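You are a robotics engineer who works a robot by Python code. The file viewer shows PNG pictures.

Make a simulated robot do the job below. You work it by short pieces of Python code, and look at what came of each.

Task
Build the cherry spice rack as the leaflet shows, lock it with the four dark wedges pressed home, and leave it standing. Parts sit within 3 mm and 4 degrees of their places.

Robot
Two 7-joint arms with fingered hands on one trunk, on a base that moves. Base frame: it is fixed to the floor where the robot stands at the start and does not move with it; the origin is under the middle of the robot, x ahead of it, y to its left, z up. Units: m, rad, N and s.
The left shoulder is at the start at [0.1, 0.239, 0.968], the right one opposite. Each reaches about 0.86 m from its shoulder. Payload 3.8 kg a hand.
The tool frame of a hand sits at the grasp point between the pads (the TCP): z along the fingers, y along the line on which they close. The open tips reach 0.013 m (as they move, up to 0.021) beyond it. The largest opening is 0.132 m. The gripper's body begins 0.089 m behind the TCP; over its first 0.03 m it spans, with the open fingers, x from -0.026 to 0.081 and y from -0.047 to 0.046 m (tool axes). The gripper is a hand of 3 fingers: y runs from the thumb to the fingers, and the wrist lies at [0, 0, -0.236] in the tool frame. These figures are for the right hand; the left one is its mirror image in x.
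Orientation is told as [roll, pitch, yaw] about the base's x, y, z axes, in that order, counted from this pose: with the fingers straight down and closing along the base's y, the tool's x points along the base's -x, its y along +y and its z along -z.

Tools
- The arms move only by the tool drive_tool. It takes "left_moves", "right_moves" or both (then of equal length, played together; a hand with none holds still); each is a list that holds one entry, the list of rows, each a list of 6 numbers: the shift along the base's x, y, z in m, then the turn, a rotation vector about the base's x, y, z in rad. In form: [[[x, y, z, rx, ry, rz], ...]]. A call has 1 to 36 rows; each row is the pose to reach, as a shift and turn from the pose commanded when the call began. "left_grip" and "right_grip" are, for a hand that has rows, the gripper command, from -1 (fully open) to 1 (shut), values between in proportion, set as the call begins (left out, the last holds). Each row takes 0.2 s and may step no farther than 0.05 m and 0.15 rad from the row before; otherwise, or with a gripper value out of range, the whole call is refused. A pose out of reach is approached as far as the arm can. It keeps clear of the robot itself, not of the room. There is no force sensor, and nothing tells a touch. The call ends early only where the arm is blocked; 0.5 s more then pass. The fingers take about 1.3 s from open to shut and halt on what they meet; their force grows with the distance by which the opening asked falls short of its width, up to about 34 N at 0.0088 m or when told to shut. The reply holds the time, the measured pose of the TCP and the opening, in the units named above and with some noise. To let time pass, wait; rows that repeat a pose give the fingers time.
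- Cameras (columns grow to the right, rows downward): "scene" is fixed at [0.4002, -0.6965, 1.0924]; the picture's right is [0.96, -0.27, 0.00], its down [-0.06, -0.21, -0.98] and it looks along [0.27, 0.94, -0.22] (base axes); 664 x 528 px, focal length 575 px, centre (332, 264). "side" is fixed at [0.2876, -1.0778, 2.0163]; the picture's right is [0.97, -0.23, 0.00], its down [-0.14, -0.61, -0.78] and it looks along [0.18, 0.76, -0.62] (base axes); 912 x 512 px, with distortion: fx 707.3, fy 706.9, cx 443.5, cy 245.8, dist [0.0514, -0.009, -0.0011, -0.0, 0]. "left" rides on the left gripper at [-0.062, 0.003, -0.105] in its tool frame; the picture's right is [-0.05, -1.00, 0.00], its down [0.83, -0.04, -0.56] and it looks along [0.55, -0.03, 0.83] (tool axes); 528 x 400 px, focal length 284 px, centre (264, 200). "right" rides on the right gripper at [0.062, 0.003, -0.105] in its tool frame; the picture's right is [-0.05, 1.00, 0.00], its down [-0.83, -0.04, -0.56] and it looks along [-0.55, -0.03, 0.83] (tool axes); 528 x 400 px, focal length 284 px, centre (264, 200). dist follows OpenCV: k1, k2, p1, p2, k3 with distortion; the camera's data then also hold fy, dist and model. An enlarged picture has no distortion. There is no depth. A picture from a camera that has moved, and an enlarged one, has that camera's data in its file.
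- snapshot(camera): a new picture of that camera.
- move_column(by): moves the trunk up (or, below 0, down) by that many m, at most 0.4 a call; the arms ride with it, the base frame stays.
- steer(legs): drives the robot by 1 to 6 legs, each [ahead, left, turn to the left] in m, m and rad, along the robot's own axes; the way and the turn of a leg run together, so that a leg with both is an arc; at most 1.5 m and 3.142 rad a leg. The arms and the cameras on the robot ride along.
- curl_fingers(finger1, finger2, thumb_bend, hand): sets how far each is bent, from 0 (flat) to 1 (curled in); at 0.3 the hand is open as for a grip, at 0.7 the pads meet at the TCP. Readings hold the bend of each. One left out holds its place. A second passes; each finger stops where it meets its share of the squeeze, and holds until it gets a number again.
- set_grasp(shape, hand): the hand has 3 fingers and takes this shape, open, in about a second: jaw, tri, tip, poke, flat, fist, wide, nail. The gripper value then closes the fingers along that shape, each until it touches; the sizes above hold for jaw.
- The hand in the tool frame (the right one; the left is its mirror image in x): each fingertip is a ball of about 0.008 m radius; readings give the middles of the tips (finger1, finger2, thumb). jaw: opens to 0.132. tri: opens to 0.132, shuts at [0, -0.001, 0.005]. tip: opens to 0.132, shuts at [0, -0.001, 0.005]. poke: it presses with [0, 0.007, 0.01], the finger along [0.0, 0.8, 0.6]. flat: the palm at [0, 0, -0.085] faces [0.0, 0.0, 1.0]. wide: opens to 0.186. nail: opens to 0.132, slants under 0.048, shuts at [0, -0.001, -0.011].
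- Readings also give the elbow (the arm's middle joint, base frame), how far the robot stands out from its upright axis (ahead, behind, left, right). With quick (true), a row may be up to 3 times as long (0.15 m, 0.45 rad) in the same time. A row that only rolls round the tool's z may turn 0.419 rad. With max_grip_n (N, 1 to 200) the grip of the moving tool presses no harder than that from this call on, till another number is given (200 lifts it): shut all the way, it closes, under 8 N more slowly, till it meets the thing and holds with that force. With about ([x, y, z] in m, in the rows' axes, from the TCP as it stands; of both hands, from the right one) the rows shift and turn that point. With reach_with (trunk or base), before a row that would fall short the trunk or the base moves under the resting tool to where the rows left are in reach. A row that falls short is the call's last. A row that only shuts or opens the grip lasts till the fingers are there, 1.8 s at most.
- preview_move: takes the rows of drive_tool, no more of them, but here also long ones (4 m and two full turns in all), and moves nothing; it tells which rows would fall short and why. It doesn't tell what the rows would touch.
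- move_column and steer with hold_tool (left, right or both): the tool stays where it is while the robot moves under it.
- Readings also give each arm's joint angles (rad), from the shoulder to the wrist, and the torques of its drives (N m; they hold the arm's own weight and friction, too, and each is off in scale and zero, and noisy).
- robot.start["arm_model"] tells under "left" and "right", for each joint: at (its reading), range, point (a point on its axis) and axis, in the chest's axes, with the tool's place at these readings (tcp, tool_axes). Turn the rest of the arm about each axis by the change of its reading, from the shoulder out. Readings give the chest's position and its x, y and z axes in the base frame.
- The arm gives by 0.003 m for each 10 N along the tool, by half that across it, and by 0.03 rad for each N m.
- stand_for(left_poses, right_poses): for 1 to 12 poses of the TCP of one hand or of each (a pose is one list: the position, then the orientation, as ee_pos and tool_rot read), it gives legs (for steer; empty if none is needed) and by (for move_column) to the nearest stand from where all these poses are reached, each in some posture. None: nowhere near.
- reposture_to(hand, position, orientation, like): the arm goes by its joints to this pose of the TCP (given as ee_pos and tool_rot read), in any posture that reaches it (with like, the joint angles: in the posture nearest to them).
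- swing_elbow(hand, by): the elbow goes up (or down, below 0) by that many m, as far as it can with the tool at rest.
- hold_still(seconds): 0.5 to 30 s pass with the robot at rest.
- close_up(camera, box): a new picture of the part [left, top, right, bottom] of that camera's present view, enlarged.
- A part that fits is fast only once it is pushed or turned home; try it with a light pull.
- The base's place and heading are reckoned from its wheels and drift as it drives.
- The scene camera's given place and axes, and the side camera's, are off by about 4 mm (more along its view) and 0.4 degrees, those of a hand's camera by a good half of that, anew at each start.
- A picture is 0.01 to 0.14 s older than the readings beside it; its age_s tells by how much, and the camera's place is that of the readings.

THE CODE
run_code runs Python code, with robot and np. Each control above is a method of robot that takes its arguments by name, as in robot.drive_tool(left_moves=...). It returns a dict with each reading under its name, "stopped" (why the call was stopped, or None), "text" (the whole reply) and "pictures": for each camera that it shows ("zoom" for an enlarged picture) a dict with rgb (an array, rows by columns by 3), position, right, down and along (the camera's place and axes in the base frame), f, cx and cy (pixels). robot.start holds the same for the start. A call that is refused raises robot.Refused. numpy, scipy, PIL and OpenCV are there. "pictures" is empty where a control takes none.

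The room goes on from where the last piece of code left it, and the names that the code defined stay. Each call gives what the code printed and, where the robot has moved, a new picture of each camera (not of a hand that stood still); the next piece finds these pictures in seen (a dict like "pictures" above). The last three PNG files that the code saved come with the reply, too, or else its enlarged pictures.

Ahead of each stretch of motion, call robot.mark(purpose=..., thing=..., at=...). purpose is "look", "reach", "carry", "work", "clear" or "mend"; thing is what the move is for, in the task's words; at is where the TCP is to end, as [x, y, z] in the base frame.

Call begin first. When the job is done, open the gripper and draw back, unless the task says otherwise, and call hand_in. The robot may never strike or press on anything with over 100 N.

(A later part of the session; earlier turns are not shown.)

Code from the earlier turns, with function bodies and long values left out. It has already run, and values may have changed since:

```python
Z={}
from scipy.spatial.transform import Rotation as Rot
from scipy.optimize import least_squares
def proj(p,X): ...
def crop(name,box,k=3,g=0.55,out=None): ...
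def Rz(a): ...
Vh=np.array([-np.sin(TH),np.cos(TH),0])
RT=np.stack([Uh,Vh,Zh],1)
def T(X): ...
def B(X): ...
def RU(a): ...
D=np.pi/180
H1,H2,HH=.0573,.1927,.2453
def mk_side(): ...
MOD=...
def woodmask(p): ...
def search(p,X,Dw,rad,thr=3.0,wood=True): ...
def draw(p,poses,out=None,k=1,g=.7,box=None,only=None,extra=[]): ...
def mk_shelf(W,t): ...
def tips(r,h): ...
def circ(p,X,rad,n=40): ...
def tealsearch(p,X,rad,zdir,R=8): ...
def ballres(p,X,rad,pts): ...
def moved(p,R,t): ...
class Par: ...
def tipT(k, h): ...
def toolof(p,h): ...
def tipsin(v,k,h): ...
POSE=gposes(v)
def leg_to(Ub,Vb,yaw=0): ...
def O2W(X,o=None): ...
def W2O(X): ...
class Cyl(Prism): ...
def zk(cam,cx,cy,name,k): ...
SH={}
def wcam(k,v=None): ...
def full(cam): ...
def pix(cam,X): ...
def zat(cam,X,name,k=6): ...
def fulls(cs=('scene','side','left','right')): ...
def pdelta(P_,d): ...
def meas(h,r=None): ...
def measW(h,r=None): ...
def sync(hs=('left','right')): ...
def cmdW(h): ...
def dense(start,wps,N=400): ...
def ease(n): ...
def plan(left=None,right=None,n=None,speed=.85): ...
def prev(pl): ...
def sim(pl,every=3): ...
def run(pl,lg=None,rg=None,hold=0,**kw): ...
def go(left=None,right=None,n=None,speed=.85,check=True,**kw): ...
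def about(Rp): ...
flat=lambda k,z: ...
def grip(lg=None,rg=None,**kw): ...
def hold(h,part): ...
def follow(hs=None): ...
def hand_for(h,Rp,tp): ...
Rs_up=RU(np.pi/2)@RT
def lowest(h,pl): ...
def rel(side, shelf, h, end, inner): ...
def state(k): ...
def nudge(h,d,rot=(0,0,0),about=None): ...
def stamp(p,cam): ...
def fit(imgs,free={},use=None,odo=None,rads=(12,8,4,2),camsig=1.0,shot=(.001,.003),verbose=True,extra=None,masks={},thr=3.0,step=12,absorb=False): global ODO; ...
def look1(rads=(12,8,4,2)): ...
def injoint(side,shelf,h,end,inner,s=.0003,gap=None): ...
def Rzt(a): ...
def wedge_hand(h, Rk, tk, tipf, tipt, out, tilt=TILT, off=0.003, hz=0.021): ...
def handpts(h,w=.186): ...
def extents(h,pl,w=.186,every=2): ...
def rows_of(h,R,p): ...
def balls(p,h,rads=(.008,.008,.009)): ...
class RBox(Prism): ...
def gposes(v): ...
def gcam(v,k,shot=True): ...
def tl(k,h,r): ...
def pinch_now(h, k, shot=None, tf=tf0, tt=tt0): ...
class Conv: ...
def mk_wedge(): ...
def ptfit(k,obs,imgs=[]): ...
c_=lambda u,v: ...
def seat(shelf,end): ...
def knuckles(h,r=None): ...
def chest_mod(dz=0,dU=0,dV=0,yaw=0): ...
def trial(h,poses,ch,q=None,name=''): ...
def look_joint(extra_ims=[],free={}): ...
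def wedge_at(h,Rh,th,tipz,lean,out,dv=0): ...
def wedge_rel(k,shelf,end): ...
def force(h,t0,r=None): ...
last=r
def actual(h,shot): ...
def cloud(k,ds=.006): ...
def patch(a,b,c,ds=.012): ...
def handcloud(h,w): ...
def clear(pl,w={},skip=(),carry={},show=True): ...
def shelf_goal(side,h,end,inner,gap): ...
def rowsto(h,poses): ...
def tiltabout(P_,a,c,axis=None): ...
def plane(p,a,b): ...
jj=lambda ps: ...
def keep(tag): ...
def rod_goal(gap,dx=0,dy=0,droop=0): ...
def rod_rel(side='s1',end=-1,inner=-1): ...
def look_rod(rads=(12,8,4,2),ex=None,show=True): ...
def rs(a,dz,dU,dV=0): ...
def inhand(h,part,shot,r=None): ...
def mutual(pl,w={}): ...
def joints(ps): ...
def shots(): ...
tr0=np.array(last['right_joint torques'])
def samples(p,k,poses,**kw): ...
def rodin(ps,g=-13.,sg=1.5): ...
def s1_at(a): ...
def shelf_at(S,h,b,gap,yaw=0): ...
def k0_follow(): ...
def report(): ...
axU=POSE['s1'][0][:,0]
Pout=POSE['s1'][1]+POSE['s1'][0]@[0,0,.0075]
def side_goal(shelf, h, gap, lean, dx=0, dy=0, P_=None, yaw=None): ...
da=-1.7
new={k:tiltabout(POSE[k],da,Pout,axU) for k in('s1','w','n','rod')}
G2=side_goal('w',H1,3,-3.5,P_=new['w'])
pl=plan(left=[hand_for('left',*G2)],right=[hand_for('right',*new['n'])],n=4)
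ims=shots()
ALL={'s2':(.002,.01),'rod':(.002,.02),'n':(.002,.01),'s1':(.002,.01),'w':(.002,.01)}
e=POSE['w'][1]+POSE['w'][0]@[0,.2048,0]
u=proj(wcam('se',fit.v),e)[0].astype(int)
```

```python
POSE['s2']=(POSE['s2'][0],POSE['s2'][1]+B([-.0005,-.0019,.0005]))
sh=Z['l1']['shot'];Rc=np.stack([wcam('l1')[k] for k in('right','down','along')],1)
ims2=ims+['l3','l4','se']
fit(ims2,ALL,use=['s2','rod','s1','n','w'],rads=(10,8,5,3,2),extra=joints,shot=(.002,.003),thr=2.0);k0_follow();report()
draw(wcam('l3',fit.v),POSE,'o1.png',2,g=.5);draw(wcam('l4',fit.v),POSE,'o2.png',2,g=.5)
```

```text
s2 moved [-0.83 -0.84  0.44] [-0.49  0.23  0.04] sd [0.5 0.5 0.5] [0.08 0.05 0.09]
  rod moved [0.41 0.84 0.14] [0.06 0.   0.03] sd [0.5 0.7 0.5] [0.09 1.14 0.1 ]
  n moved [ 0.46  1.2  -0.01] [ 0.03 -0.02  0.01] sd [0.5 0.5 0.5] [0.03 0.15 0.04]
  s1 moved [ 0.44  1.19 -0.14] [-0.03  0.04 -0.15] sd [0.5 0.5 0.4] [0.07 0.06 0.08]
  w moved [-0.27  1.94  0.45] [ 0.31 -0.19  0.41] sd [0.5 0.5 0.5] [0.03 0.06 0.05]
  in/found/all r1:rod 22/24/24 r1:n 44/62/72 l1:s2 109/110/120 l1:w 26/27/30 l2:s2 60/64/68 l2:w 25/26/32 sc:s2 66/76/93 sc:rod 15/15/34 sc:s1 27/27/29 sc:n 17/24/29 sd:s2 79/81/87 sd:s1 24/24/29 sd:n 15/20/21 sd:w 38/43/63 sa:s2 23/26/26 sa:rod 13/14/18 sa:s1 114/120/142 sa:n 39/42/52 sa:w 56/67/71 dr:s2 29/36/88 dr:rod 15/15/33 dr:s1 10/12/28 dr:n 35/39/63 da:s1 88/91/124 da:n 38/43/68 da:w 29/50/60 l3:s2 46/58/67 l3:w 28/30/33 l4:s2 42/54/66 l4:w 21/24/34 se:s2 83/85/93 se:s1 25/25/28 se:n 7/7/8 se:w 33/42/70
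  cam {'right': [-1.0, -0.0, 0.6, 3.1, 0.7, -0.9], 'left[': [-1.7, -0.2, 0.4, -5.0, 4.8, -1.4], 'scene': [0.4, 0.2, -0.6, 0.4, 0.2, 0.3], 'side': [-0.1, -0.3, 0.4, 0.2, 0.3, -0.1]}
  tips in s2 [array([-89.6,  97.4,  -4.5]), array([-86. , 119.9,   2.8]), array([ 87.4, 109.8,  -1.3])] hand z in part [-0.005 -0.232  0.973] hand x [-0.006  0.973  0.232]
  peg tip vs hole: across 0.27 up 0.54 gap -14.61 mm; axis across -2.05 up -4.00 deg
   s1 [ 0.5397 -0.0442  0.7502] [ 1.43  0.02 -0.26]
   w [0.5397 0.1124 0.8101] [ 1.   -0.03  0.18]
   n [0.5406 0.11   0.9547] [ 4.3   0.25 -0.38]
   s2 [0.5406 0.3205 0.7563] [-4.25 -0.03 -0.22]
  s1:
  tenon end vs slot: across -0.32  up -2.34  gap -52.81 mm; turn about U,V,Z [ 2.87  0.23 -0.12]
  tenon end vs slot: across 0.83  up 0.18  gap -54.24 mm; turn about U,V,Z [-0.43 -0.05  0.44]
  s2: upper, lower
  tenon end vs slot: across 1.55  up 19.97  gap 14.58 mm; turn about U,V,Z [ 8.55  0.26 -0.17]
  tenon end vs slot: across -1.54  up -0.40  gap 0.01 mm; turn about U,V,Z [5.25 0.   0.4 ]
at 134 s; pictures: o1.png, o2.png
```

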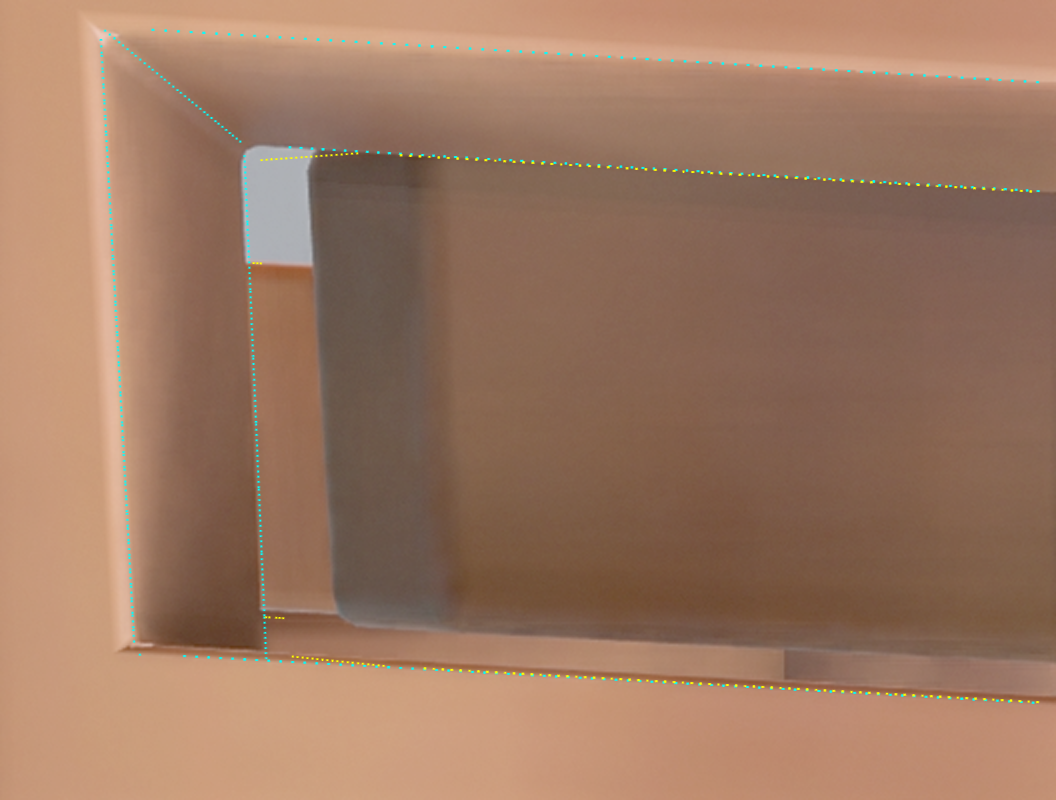

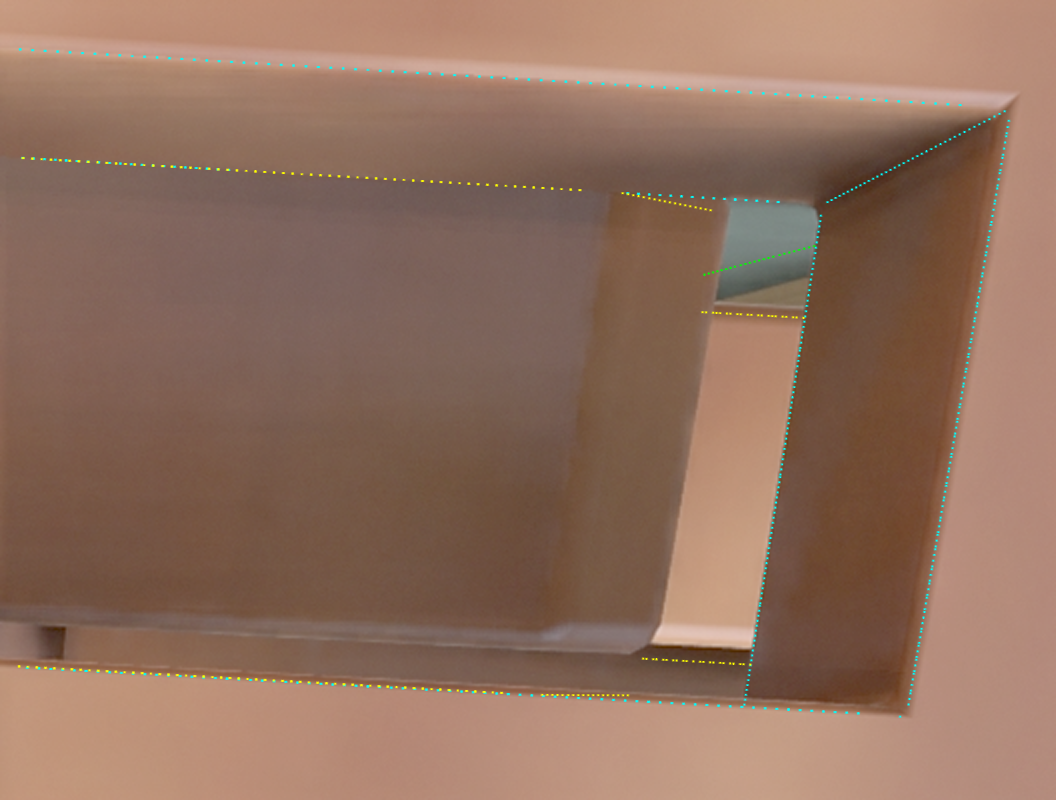

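```python
def setp(k,t,a):POSE[k]=(Rot.from_rotvec(B(np.array(a)*D)).as_matrix()@(Rs_up if k[0]=='s' else RT),B(t))
setp('s1',[.5392,-.0453,.7503],[1.46,-.02,-.11]);setp('w',[.5399,.1105,.8096],[.69,.15,-.23]);setp('n',[.5401,.1088,.9547],[4.27,.27,-.39]);setp('s2',[.5419,.3232,.7554],[-3.76,-.25,-.27])
for k in('l1','r1'):SH[Z[k]['shot']]=np.zeros(6)
fit(['l1','l2','l3','l4'],{},use=['s2'],rads=(30,16,8,4),shot=(.002,.004),verbose=False)
print(MOD['w'][0].loops[0].round(4))
def linefit(k,obs,sig=(.004,.003)):
    base=POSE[k]
    def f(d):
        R,t=pdelta(base,d);o=[]
        for im,a,b,pts in obs:
            p_=wcam(im);ua,ub=proj(p_,np.array([a,b])@R.T+t);n_=np.array([-(ub-ua)[1],(ub-ua)[0]]);n_/=np.linalg.norm(n_);o+=list((np.array(pts)-ua)@n_/1.5)
        return np.r_[o,d/np.array([sig[0]]*3+[sig[1]]*3)]
    so=least_squares(f,np.zeros(6),x_scale=1e-3);print('  linefit',(so.x[:3]*1e3).round(2),(so.x[3:]/D).round(2),so.fun[:-6].round(1));return pdelta(base,so.x)
L=MOD['w'][0].loops[0];yc=np.sort(np.unique(L[:,1].round(4)))[-2];hw=np.abs(L[np.isclose(L[:,1],yc,atol=1e-4),0]).max();print(hw,yc)
h2=lambda P_:(np.array(P_)/2).tolist()
obs=[('l3',[-hw,yc,-.007],[-hw,yc,.007],h2([(311,200),(322,400),(333,590)])),('l3',[-.03,.2048,.0075],[.03,.2048,.0075],h2([(480,633),(700,644),(1000,659)])),
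('l3',[-.06,.1498,-.0075],[-.04,.1498,-.0075],h2([(280,264)])),('l3',[-.06,.1498,.0075],[-.04,.1498,.0075],h2([(295,611)])),
('l4',[hw,yc,-.007],[hw,yc,.007],h2([(728,215),(697,410),(663,620)])),('l4',[-.03,.2048,.0075],[.03,.2048,.0075],h2([(100,628),(300,637),(500,647)])),
('l4',[.06,.1498,-.0075],[.04,.1498,-.0075],h2([(760,304)])),('l4',[.06,.1498,.0075],[.04,.1498,.0075],h2([(705,647)]))]
W0=POSE['w'];POSE['w']=linefit('w',obs);rel('s2','w',H1,1,1)
draw(wcam('l3'),POSE,'o1.png',2,g=.5);Wl=POSE['w'];POSE['w']=W0
```

```text
[[ 0.0311 -0.2048]
 [ 0.0356 -0.2003]
 [ 0.0356 -0.1498]
 [ 0.0697 -0.1498]
 [ 0.0697  0.1498]
 [ 0.0356  0.1498]
 [ 0.0356  0.2003]
 [ 0.0311  0.2048]
 [-0.0311  0.2048]
 [-0.0356  0.2003]
 [-0.0356  0.1498]
 [-0.0697  0.1498]
 [-0.0697 -0.1498]
 [-0.0356 -0.1498]
 [-0.0356 -0.2003]
 [-0.0311 -0.2048]]
0.0356 0.2003
  linefit [ 0.66  2.09 -0.17] [-0.14 -0.18  0.01] [-0.   0.1  0.1 -0.2 -0.2 -0.3  0.7 -0.7  0.3 -0.1 -0.3  0.3 -0.  -0.  -0.2 -0.3]
  tenon end vs slot: across -0.26  up -1.82  gap 1.99 mm; turn about U,V,Z [4.31 0.22 0.05]
at 134 s; pictures: o1.png
```

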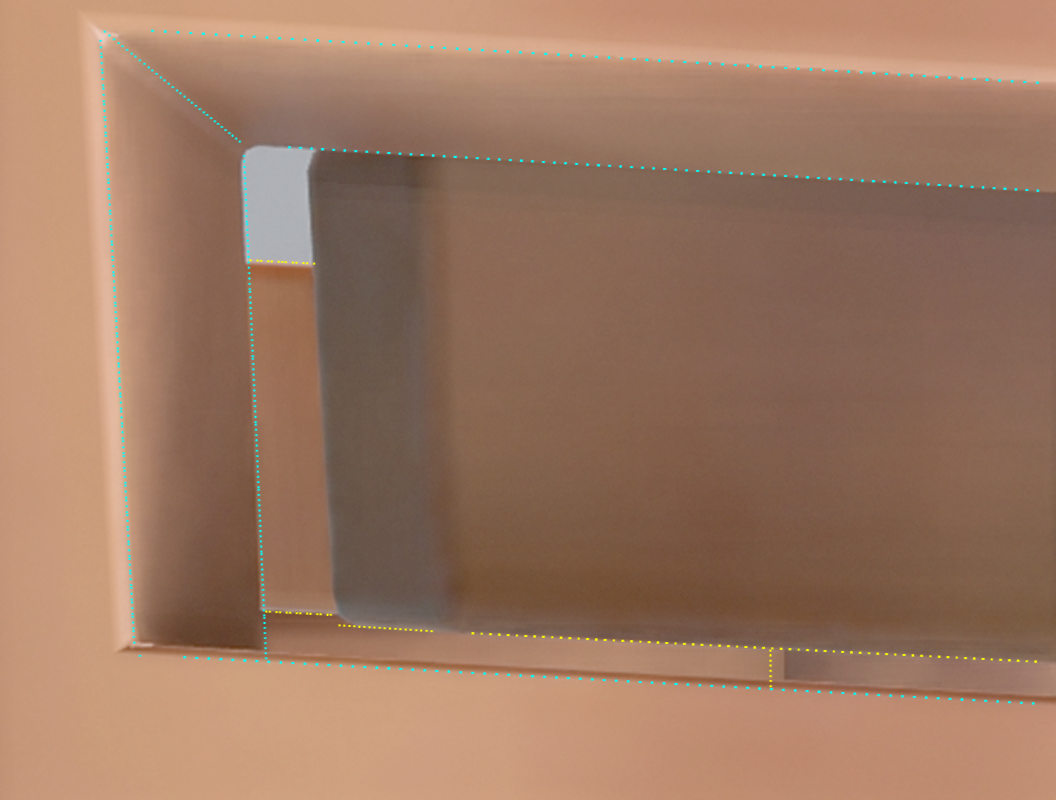

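```python
# express the measured relation by shifting side 2's model (the shelf keeps its pose)
e0=W0[1]+W0[0]@[0,.2048,0];e1=Wl[1]+Wl[0]@[0,.2048,0]
POSE['s2']=(POSE['s2'][0],POSE['s2'][1]-(e1-e0));rel('s2','w',H1,1,1);hold('left','s2')
G2=side_goal('w',H1,.9,-3.3,dy=.0);print(T(hand_for('left',*G2)[1]-cmdW('left')[1])*1e3)
tl0=np.array(last['left_joint torques'])
r=run(rowsto('left',[hand_for('left',*G2)]));follow(['left']);fulls()
zk('left',264,200,'l1',1);zk('left',266,70,'l2',2.2);zk('left',205,52,'l3',6);zk('left',345,58,'l4',6)
fit(['l1','l2','l3','l4'],{},use=['s2'],rads=(30,16,8,4),shot=(.002,.004),verbose=False)
draw(wcam('l3'),POSE,'o1.png',2,g=.5);draw(wcam('l4'),POSE,'o2.png',2,g=.5)
```

```text
tenon end vs slot: across -0.26  up -1.82  gap 1.99 mm; turn about U,V,Z [4.45 0.39 0.04]
[-0.0478 -1.5908 -1.6013]
t 135.0 stopped None
  l T [0.5374 0.3287 0.8617] w 0.1604 q [ 0.34  0.65 -0.02  1.48 -1.1   1.53  0.04] elb [0.241 0.556 0.914]
  r T [0.5404 0.1541 0.9647] w 0.0917 q [ 1.64  0.66 -1.19  1.84  1.57 -1.47  1.53] elb [ 0.497 -0.181  1.178]
   left lag mm [-0.1  0.1  1.1] deg [-0.1   0.11 -0.02]
at 135 s; pictures: scene, side, o1.png, o2.png
```

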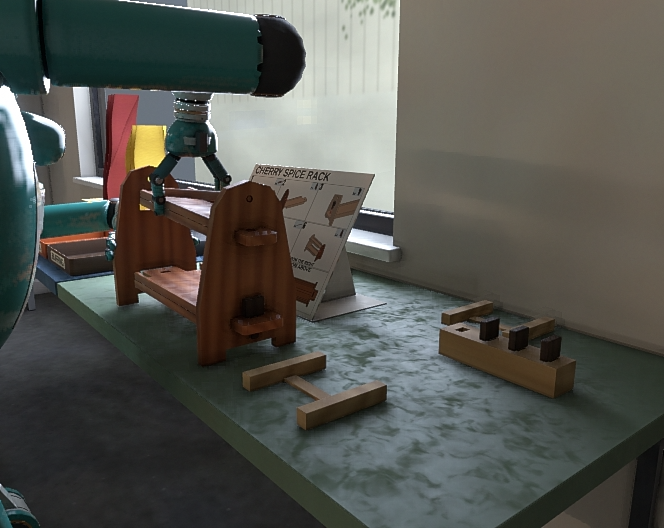

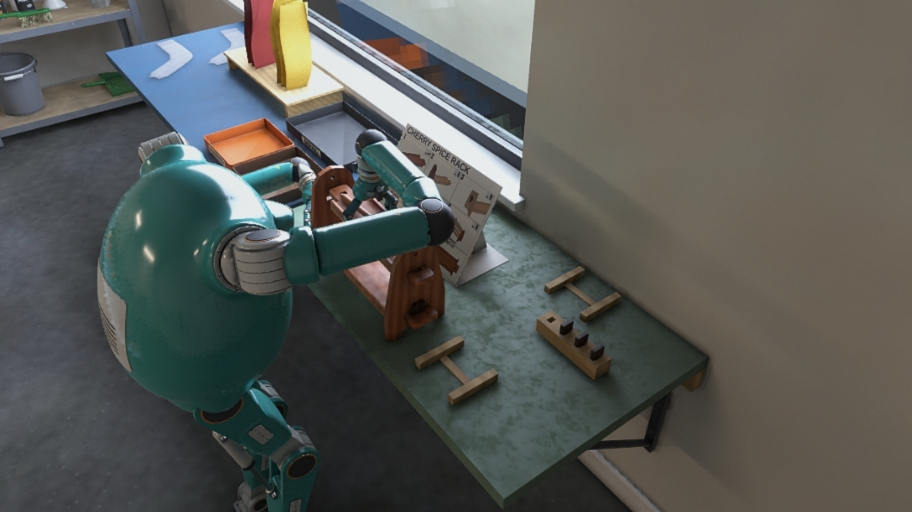

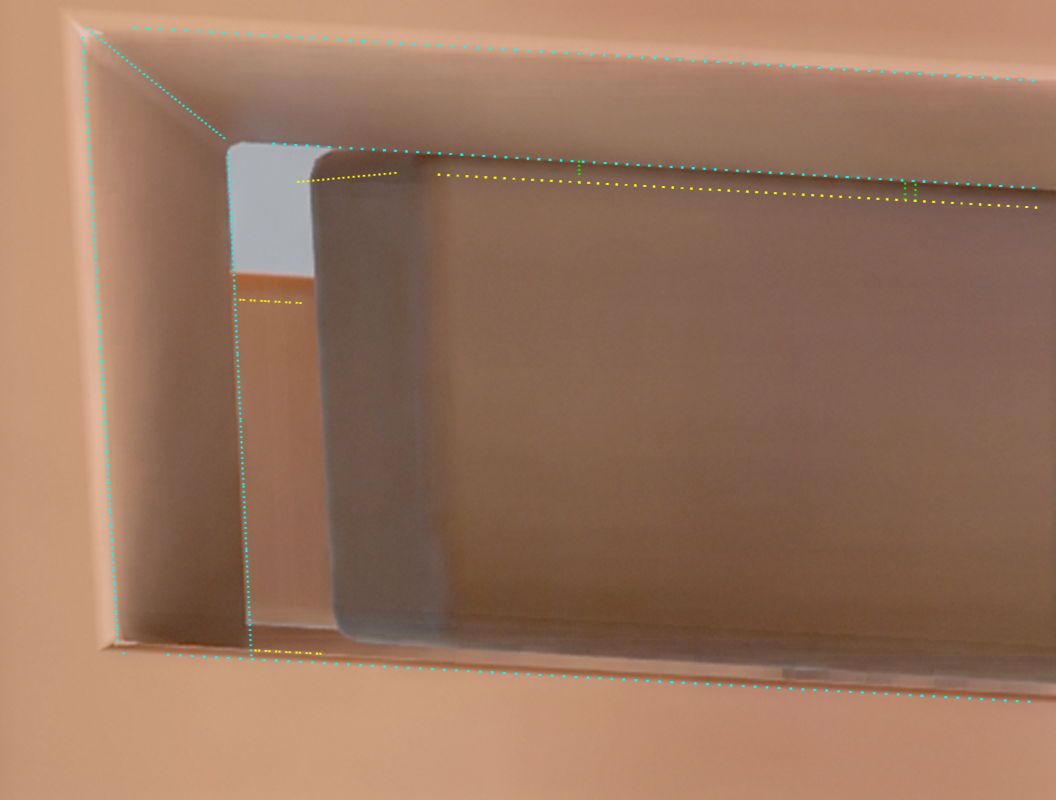

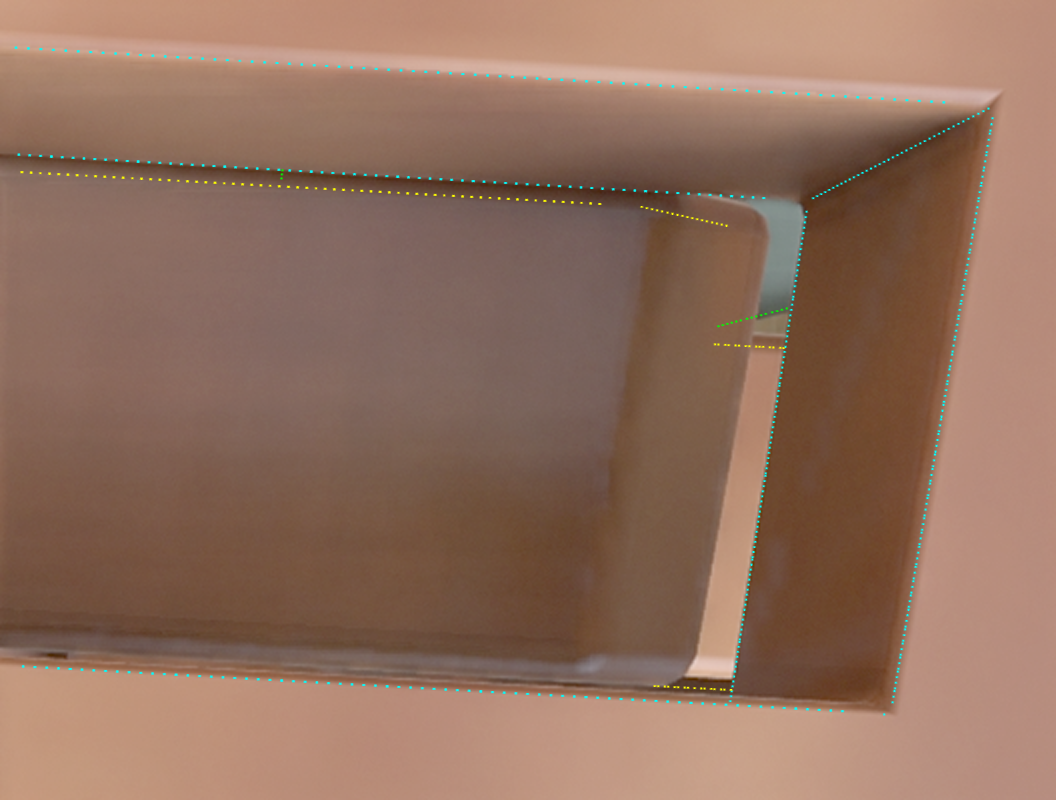

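```python
obs=[('l3',[-hw,yc,-.007],[-hw,yc,.007],h2([(312,200),(322,400),(333,600)])),('l3',[-.03,.2048,.0075],[.03,.2048,.0075],h2([(480,650),(700,662),(1000,679)])),
('l3',[-.06,.1498,-.0075],[-.04,.1498,-.0075],h2([(275,274)])),('l3',[-.06,.1498,.0075],[-.04,.1498,.0075],h2([(290,627)])),
('l4',[hw,yc,-.007],[hw,yc,.007],h2([(766,250),(737,420),(699,640)])),('l4',[-.03,.2048,.0075],[.03,.2048,.0075],h2([(100,653),(300,664),(500,676)])),
('l4',[.06,.1498,-.0075],[.04,.1498,-.0075],h2([(770,336)])),('l4',[.06,.1498,.0075],[.04,.1498,.0075],h2([(710,679)]))]
W0=POSE['w'];POSE['w']=linefit('w',obs,sig=(.004,.006));rel('s2','w',H1,1,1)
draw(wcam('l3'),POSE,'o1.png',2,g=.5);draw(wcam('l4'),POSE,'o2.png',2,g=.5);Wl=POSE['w'];POSE['w']=W0
```

```text
linefit [ 0.74  1.43 -0.29] [-0.17 -0.34 -0.04] [ 0.2  0.1 -0.2  0.3  0.  -0.2  0.2 -0.6  0.1 -0.1 -0.2  0.  -0.2 -0.1 -0.6  0.1]
  tenon end vs slot: across 0.88  up -0.89  gap -0.59 mm; turn about U,V,Z [ 3.82 -0.21 -0.04]
at 135 s; pictures: o1.png, o2.png
```

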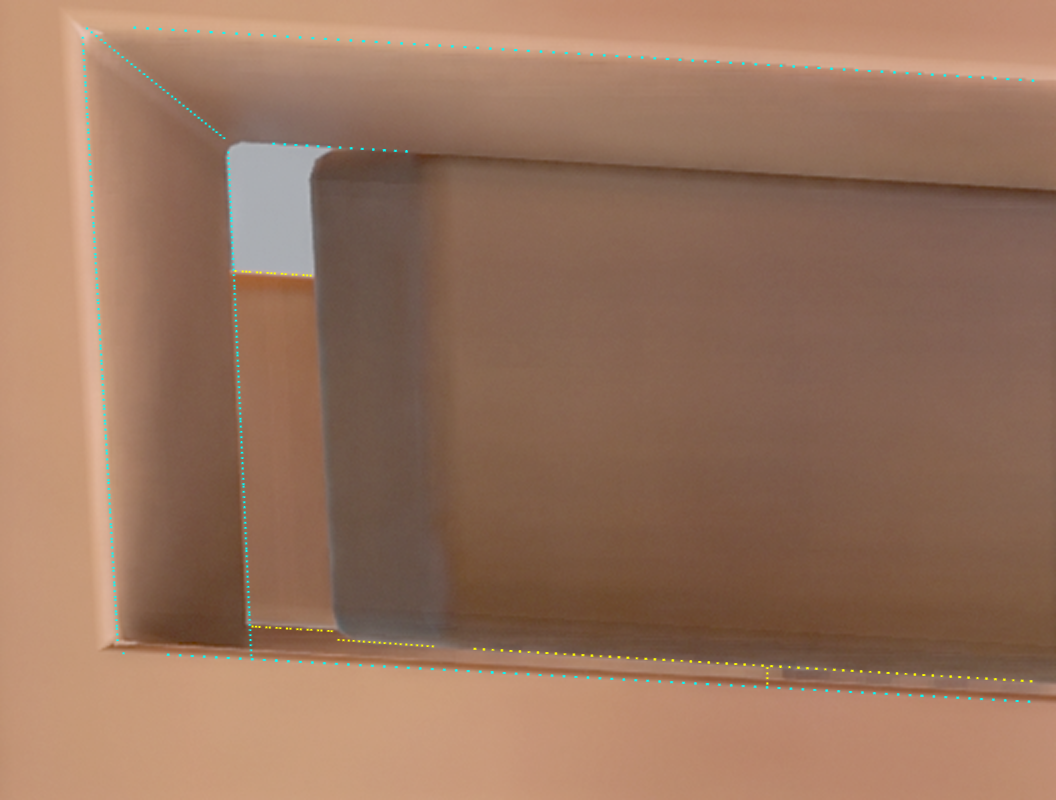

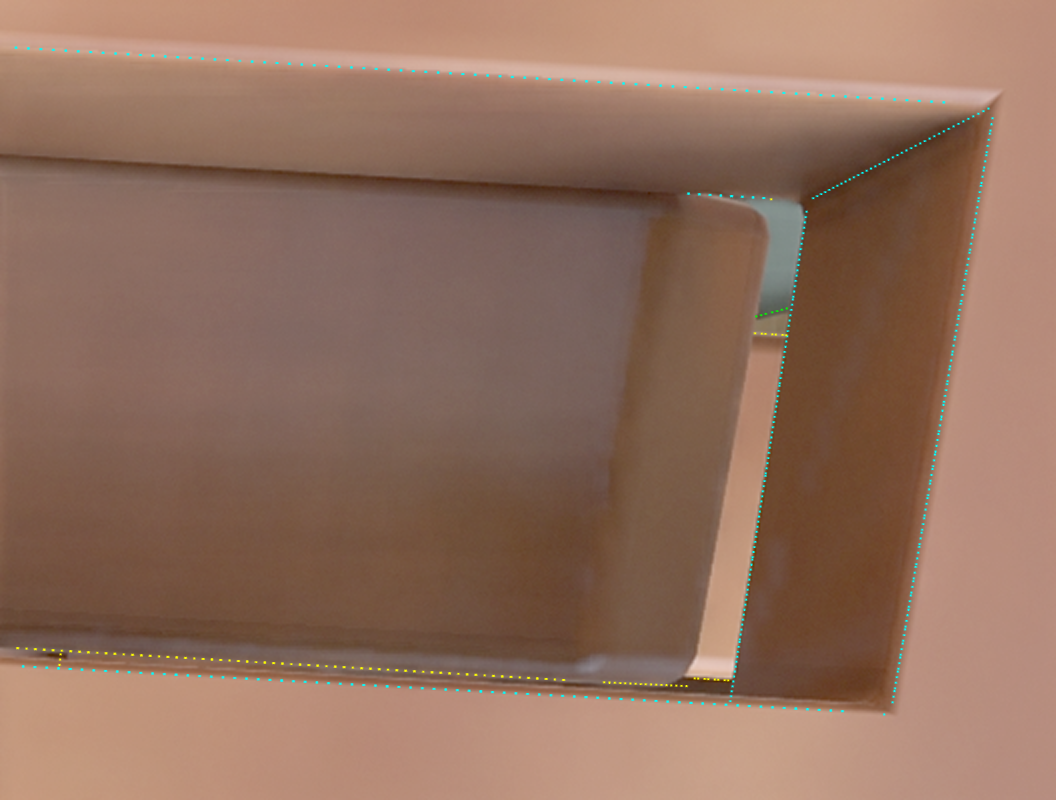

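```python
e0=W0[1]+W0[0]@[0,.2048,0];e1=Wl[1]+Wl[0]@[0,.2048,0]
POSE['s2']=(POSE['s2'][0],POSE['s2'][1]-(e1-e0)+Vh*.0005);rel('s2','w',H1,1,1);hold('left','s2')
ps_=[hand_for('left',*side_goal('w',H1,g,l,dx=-.15,dy=y)) for g,l,y in((.2,-3.3,-.2),(-.8,-3.2,-.2),(-3.5,-3.0,-.1),(-7,-2.9,0))]
print([(T(a[1]-cmdW('left')[1])*1e3).round(1) for a in ps_])
robot.mark(purpose='work',thing='second side onto the lower tenon',at=W2O(ps_[-1][1]).tolist())
r=run(rowsto('left',ps_));force('left',tl0);follow(['left']);fulls()
ims=shots();zk('left',205,52,'l3',6);zk('left',345,58,'l4',6)
fit(['l1','l2','l3','l4'],{},use=['s2'],rads=(30,16,8,4),shot=(.002,.004),verbose=False)
draw(wcam('l3'),POSE,'o1.png',2,g=.5);draw(wcam('l4'),POSE,'o2.png',2,g=.5);draw(wcam('sd'),POSE,'o3.png',1.5)
```

```text
tenon end vs slot: across 0.88  up -0.92  gap -0.09 mm; turn about U,V,Z [ 3.99  0.14 -0.  ]
[array([ 0.7,  0.2, -1.1]), array([ 0.7, -0.9, -1.1]), array([ 0.7, -3.7, -1. ]), array([ 0.7, -7.3, -0.9])]
t 136.1 stopped None
  l T [0.5375 0.3207 0.8617] w 0.1601 q [ 0.34  0.65 -0.02  1.49 -1.11  1.52  0.05] elb [0.238 0.557 0.912]
  r T [0.5405 0.154  0.9648] w 0.0917 q [ 1.64  0.66 -1.19  1.84  1.58 -1.47  1.52] elb [ 0.499 -0.18   1.177]
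   left lag mm [-0.7 -0.6  2.1] deg [-0.1  -0.18 -0.1 ]
  force by left hand ~ [-1.2  0.3 -0.9]
at 136 s; pictures: scene, left, side, o1.png, o2.png, o3.png
```

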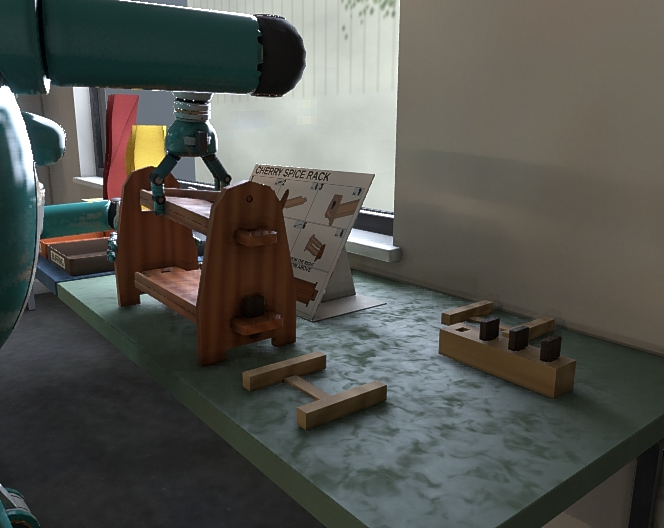

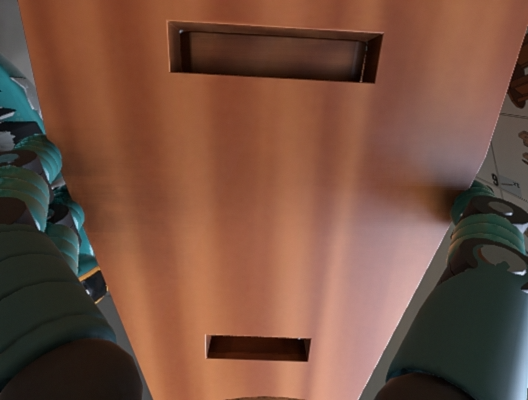

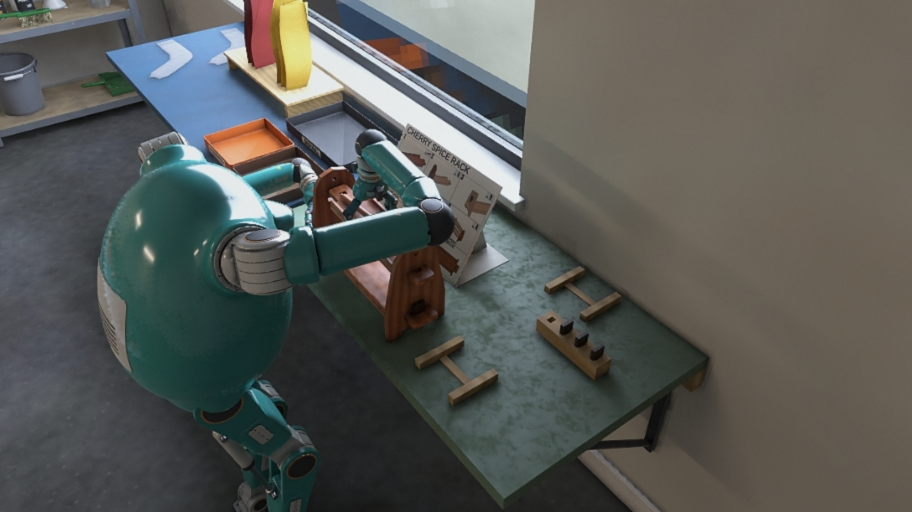

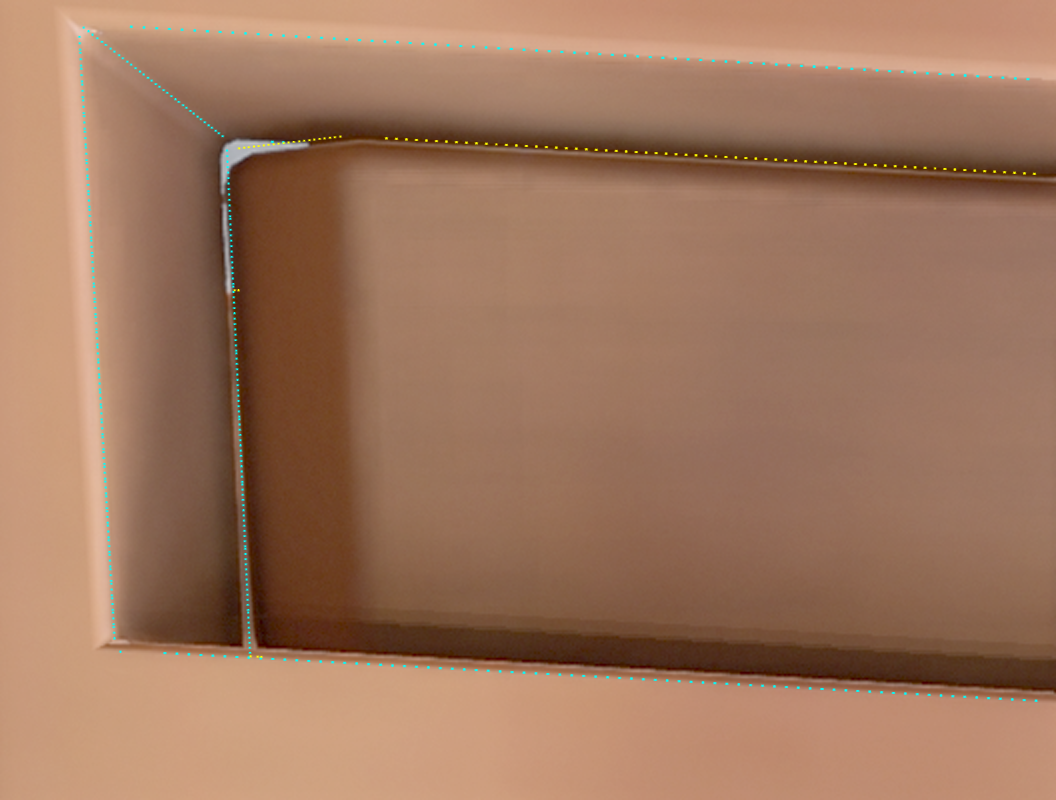

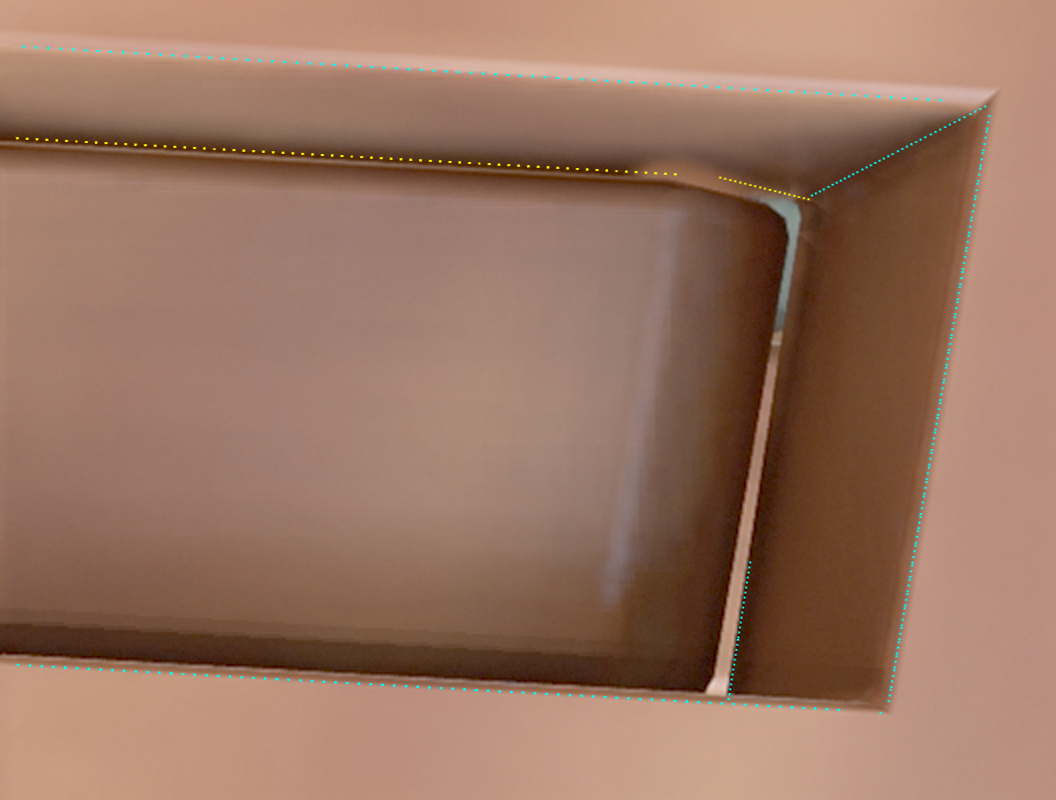

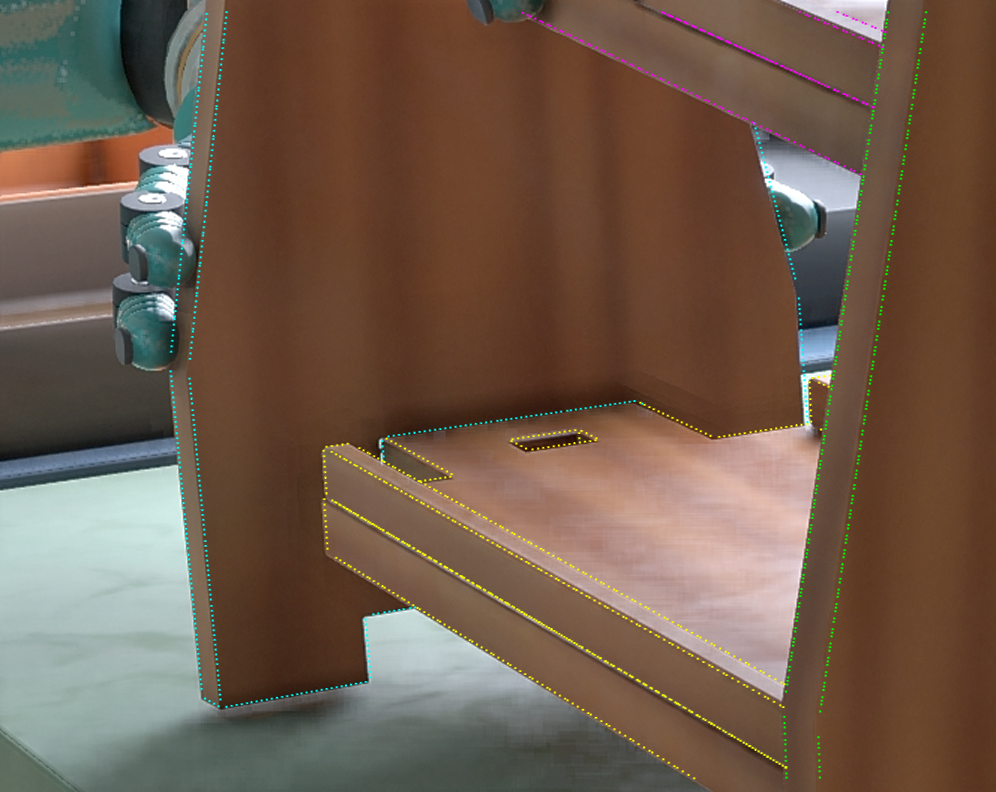

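```python
def ten(ps,shelf,h,up=0,gap=None,sg=.7,su=.3):
    Rs,ts=ps['s2'];Rw,tw=ps[shelf];e=Rs.T@(tw+Rw@[0,.2048,0]-ts)*1e3
    return [e[0]/.4,(e[1]-h*1e3-up)/su]+([(e[2]-7.5-gap)/sg] if gap is not None else [])
MK={'l1':[(150,0,400,100)]}
def fitall(ims,ex,rads=(10,6,3,2),**kw):
    fit([k for k in ims if k!='l2'],ALL,use=['s2','rod','s1','n','w'],rads=rads,extra=lambda ps:joints(ps)+ex(ps),**kw);k0_follow();report()
fitall(ims,lambda ps:ten(ps,'w',H1,.1,-6.5))
for i,c in enumerate(['sc','dr']):draw(wcam(c,fit.v),POSE,'o%d.png'%(i+1),1.5)
```

```text
s2 moved [ 0.67  1.31 -0.75] [-0.27 -0.05 -0.05] sd [0.5 0.5 0.4] [0.12 0.06 0.12]
  rod moved [-0.34  0.05 -0.27] [-0.12 -0.    0.02] sd [0.4 0.7 0.4] [0.09 1.14 0.1 ]
  n moved [ 0.08  0.65 -0.18] [-0.06 -0.01  0.08] sd [0.4 0.5 0.4] [0.03 0.15 0.04]
  s1 moved [ 0.24  0.27 -0.05] [-0.12  0.02 -0.06] sd [0.4 0.5 0.4] [0.08 0.06 0.09]
  w moved [ 0.39  0.72 -0.48] [-0.09 -0.05 -0.02] sd [0.4 0.5 0.4] [0.04 0.1  0.05]
  in/found/all r1:rod 21/24/24 r1:n 43/62/72 l1:s2 101/101/109 l1:w 12/14/14 sc:s2 61/66/90 sc:rod 13/14/33 sc:s1 25/26/32 sc:n 23/24/29 sd:s2 80/80/87 sd:s1 19/19/29 sd:n 19/21/21 sd:w 49/50/50 sa:s2 25/27/27 sa:rod 12/14/18 sa:s1 97/100/142 sa:n 37/40/52 sa:w 54/57/66 dr:s2 35/35/86 dr:rod 12/14/33 dr:s1 14/14/36 dr:n 36/38/63 da:s1 67/70/123 da:n 32/36/68 da:w 35/37/62
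  cam {'right': [-1.2, -0.1, 0.5, 2.6, -0.4, -0.8], 'left[': [-0.3, 0.8, -0.2, -1.8, 0.5, 0.3], 'scene': [0.4, 0.0, -0.2, 0.1, 0.3, 0.2], 'side': [0.1, -0.1, 0.1, 0.0, 0.3, -0.1]}
  tips in s2 [array([-88.9,  97.5,  -5. ]), array([-85.7, 120.4,   1.5]), array([ 87.2, 108.6,  -0.7])] hand z in part [-0.008 -0.228  0.974] hand x [-0.007  0.974  0.228]
  peg tip vs hole: across 0.30 up 0.52 gap -14.06 mm; axis across -1.98 up -4.03 deg
   s1 [ 0.5394 -0.045   0.7503] [ 1.34 -0.   -0.17]
   w [0.5403 0.1112 0.8091] [ 0.6   0.1  -0.25]
   n [0.5402 0.1094 0.9545] [ 4.21  0.26 -0.31]
   s2 [0.5412 0.3142 0.7536] [-3.17 -0.05 -0.28]
  s1:
  tenon end vs slot: across -0.26  up -2.35  gap -52.82 mm; turn about U,V,Z [ 2.87  0.26 -0.14]
  tenon end vs slot: across 0.08  up 0.56  gap -54.69 mm; turn about U,V,Z [-0.75  0.11 -0.09]
  s2: upper, lower
  tenon end vs slot: across 0.29  up 22.87  gap 4.94 mm; turn about U,V,Z [ 7.38  0.29 -0.04]
  tenon end vs slot: across 0.00  up 0.33  gap -6.13 mm; turn about U,V,Z [3.77 0.14 0.02]
at 136 s; pictures: o1.png, o2.png
```

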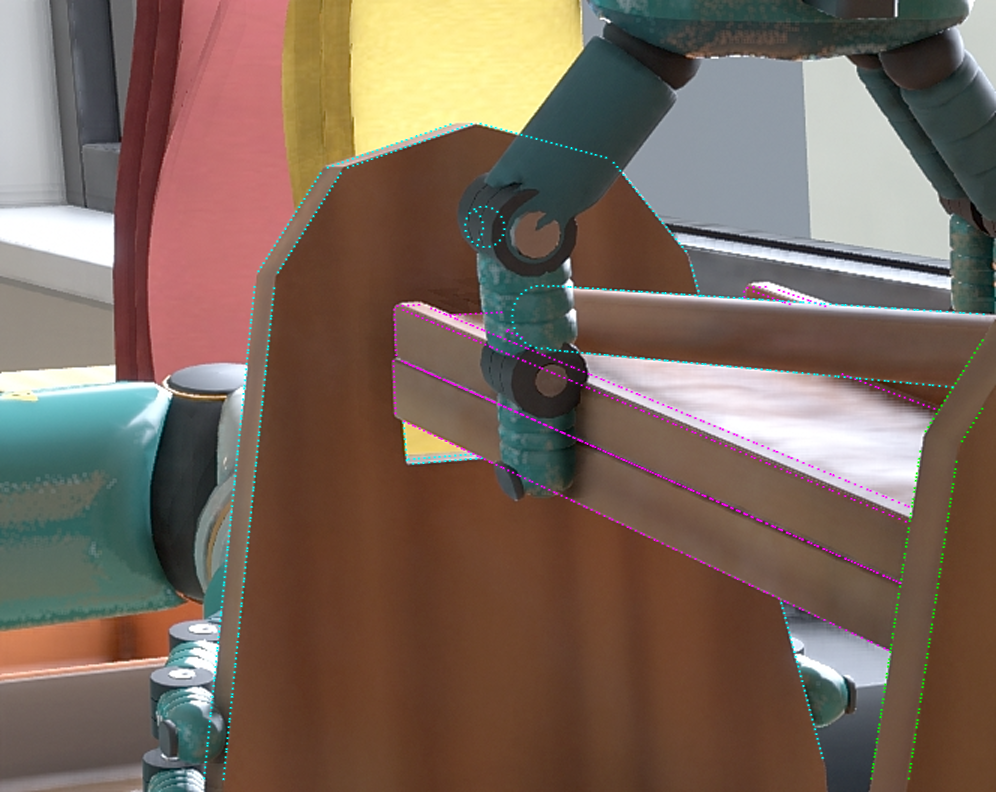

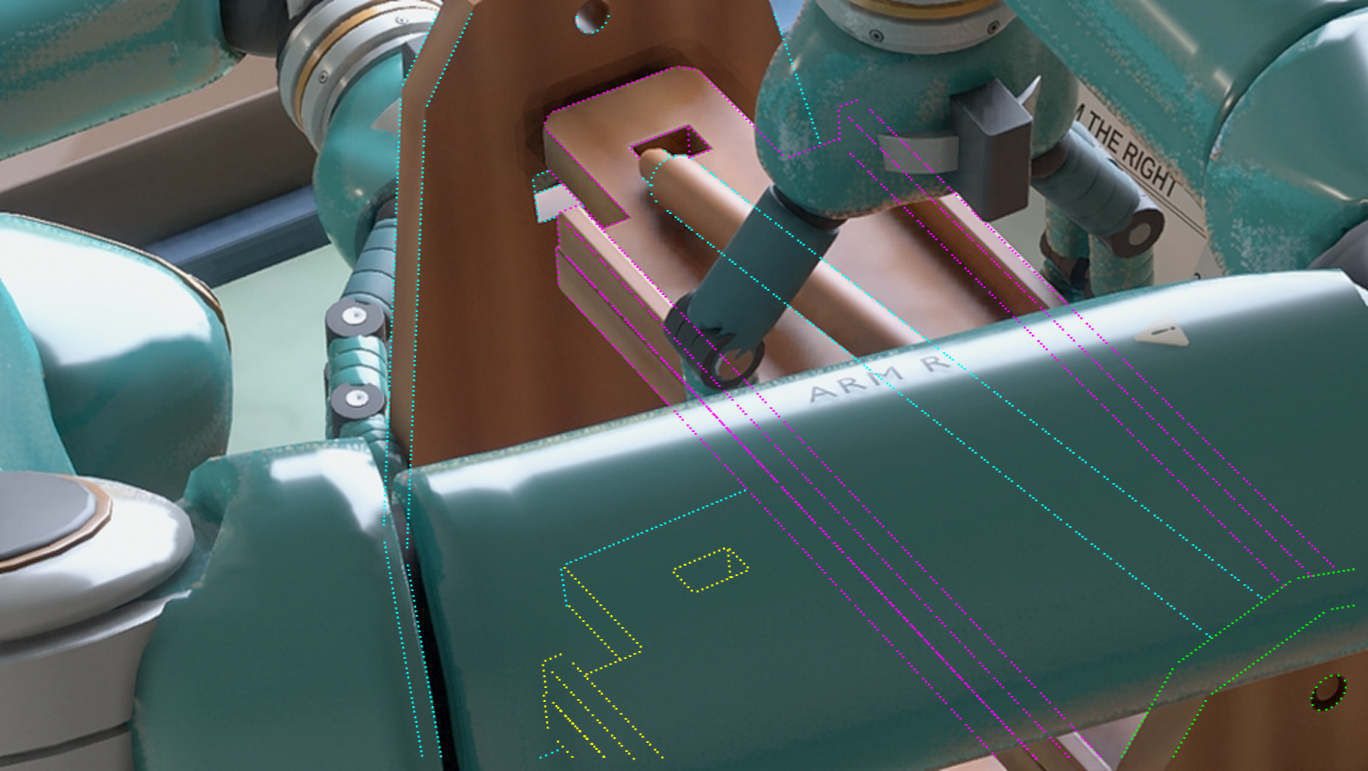

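```python
hold('left','s2');hold('right','n')
c=POSE['s1'][1]+POSE['s1'][0]@[0,H2,0];axU=POSE['s1'][0][:,0]
Ng=tiltabout(POSE['n'],-3.85,c,axU);Ng=(Ng[0],Ng[1]-Vh*.0008)
pl=plan(right=[hand_for('right',*Ng)],n=4)
robot.mark(purpose='work',thing='upper shelf to the second side\'s slot',at=W2O(hand_for('right',*Ng)[1]).tolist())
r=run(pl);force('right',tr0);force('left',tl0);follow(['right']);POSE['n']=tiltabout(POSE['n'],.3,c,axU)
POSE['rod']=tiltabout(POSE['rod'],-1.8,POSE['s1'][1]+POSE['s1'][0]@[0,HH,0],axU);fulls();ims=shots()
fitall(ims,lambda ps:ten(ps,'w',H1,.1,-6.7,1.),rads=(14,10,6,3,2))
for i,c_ in enumerate(['sc','dr']):draw(wcam(c_,fit.v),POSE,'o%d.png'%(i+1),1.5)
zk('left',258,348,'l5',4);crop('l5',(0,0,528,400),2,.5,'o3.png')
```

```text
t 137.2 stopped None
  l T [0.5384 0.3226 0.8598] w 0.16 q [ 0.34  0.64 -0.03  1.49 -1.11  1.52  0.05] elb [0.238 0.557 0.912]
  r T [0.5401 0.155  0.9518] w 0.0916 q [ 1.66  0.61 -1.23  1.8   1.56 -1.51  1.53] elb [ 0.5   -0.162  1.176]
   right lag mm [ 0.2  2.2 -0.7] deg [-0.16  0.05  0.09]
  force by right hand ~ [1.2 0.  2.1]
  force by left hand ~ [0.3 0.2 1.3]
  s2 moved [-0.69  0.17 -0.65] [0.44 0.09 0.03] sd [0.5 0.5 0.4] [0.12 0.06 0.12]
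  rod moved [ 0.09  0.99 -0.43] [-0.28 -0.01 -0.05] sd [0.4 0.7 0.4] [0.09 1.14 0.13]
  n moved [0.1  0.22 0.78] [ 0.33 -0.24  0.  ] sd [0.4 0.5 0.4] [0.03 0.12 0.04]
  s1 moved [-0.09 -0.12  0.14] [-0.32 -0.01  0.06] sd [0.4 0.5 0.4] [0.08 0.06 0.09]
  w moved [-0.45  0.01 -0.3 ] [-0.19 -0.02  0.08] sd [0.4 0.5 0.4] [0.04 0.09 0.05]
  in/found/all r1:rod 21/24/24 r1:n 40/66/72 l1:s2 96/100/109 l1:n 3/5/5 l1:w 27/28/28 sc:s2 57/63/81 sc:rod 14/14/33 sc:s1 21/22/32 sc:n 21/29/41 sd:s2 80/80/86 sd:s1 21/21/29 sd:n 13/21/22 sd:w 46/50/50 sa:s2 20/20/22 sa:rod 11/13/17 sa:s1 102/105/142 sa:n 39/46/60 sa:w 56/57/66 dr:s2 36/36/85 dr:rod 10/12/32 dr:s1 20/23/36 dr:n 32/35/59 da:s1 78/83/122 da:n 36/39/71 da:w 38/39/62
  cam {'right': [-0.1, -0.1, 0.4, 3.8, 0.8, 1.6], 'left[': [-0.4, 0.3, -1.0, -0.9, 0.5, 0.1], 'scene': [0.4, -0.0, -0.4, 0.4, 0.1, 0.4], 'side': [-0.0, -0.2, 0.2, -0.0, 0.3, -0.2]}
  tips in s2 [array([-88.9,  97.6,  -5. ]), array([-85.7, 120.5,   1.4]), array([ 87.2, 108.7,  -0.7])] hand z in part [-0.008 -0.222  0.975] hand x [-0.007  0.975  0.222]
  peg tip vs hole: across 0.37 up 0.90 gap -14.26 mm; axis across -1.88 up -5.78 deg
   s1 [ 0.5394 -0.0452  0.7504] [ 1.02 -0.01 -0.11]
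   w [0.5398 0.1112 0.8088] [ 0.4   0.08 -0.17]
   n [0.5403 0.1093 0.9454] [ 0.99  0.02 -0.31]
   s2 [0.5405 0.3144 0.753 ] [-2.74  0.04 -0.25]
  s1:
  tenon end vs slot: across -0.06  up -0.35  gap -54.42 mm; turn about U,V,Z [-0.02  0.03 -0.21]
  tenon end vs slot: across -0.03  up 0.53  gap -54.89 mm; turn about U,V,Z [-0.61  0.1  -0.06]
  s2: upper, lower
  tenon end vs slot: across 0.73  up 3.07  gap 2.17 mm; turn about U,V,Z [ 3.73 -0.04 -0.07]
  tenon end vs slot: across -0.14  up -0.00  gap -6.42 mm; turn about U,V,Z [3.14 0.03 0.07]
at 137 s; pictures: scene, right, side, o1.png, o2.png, o3.png
```

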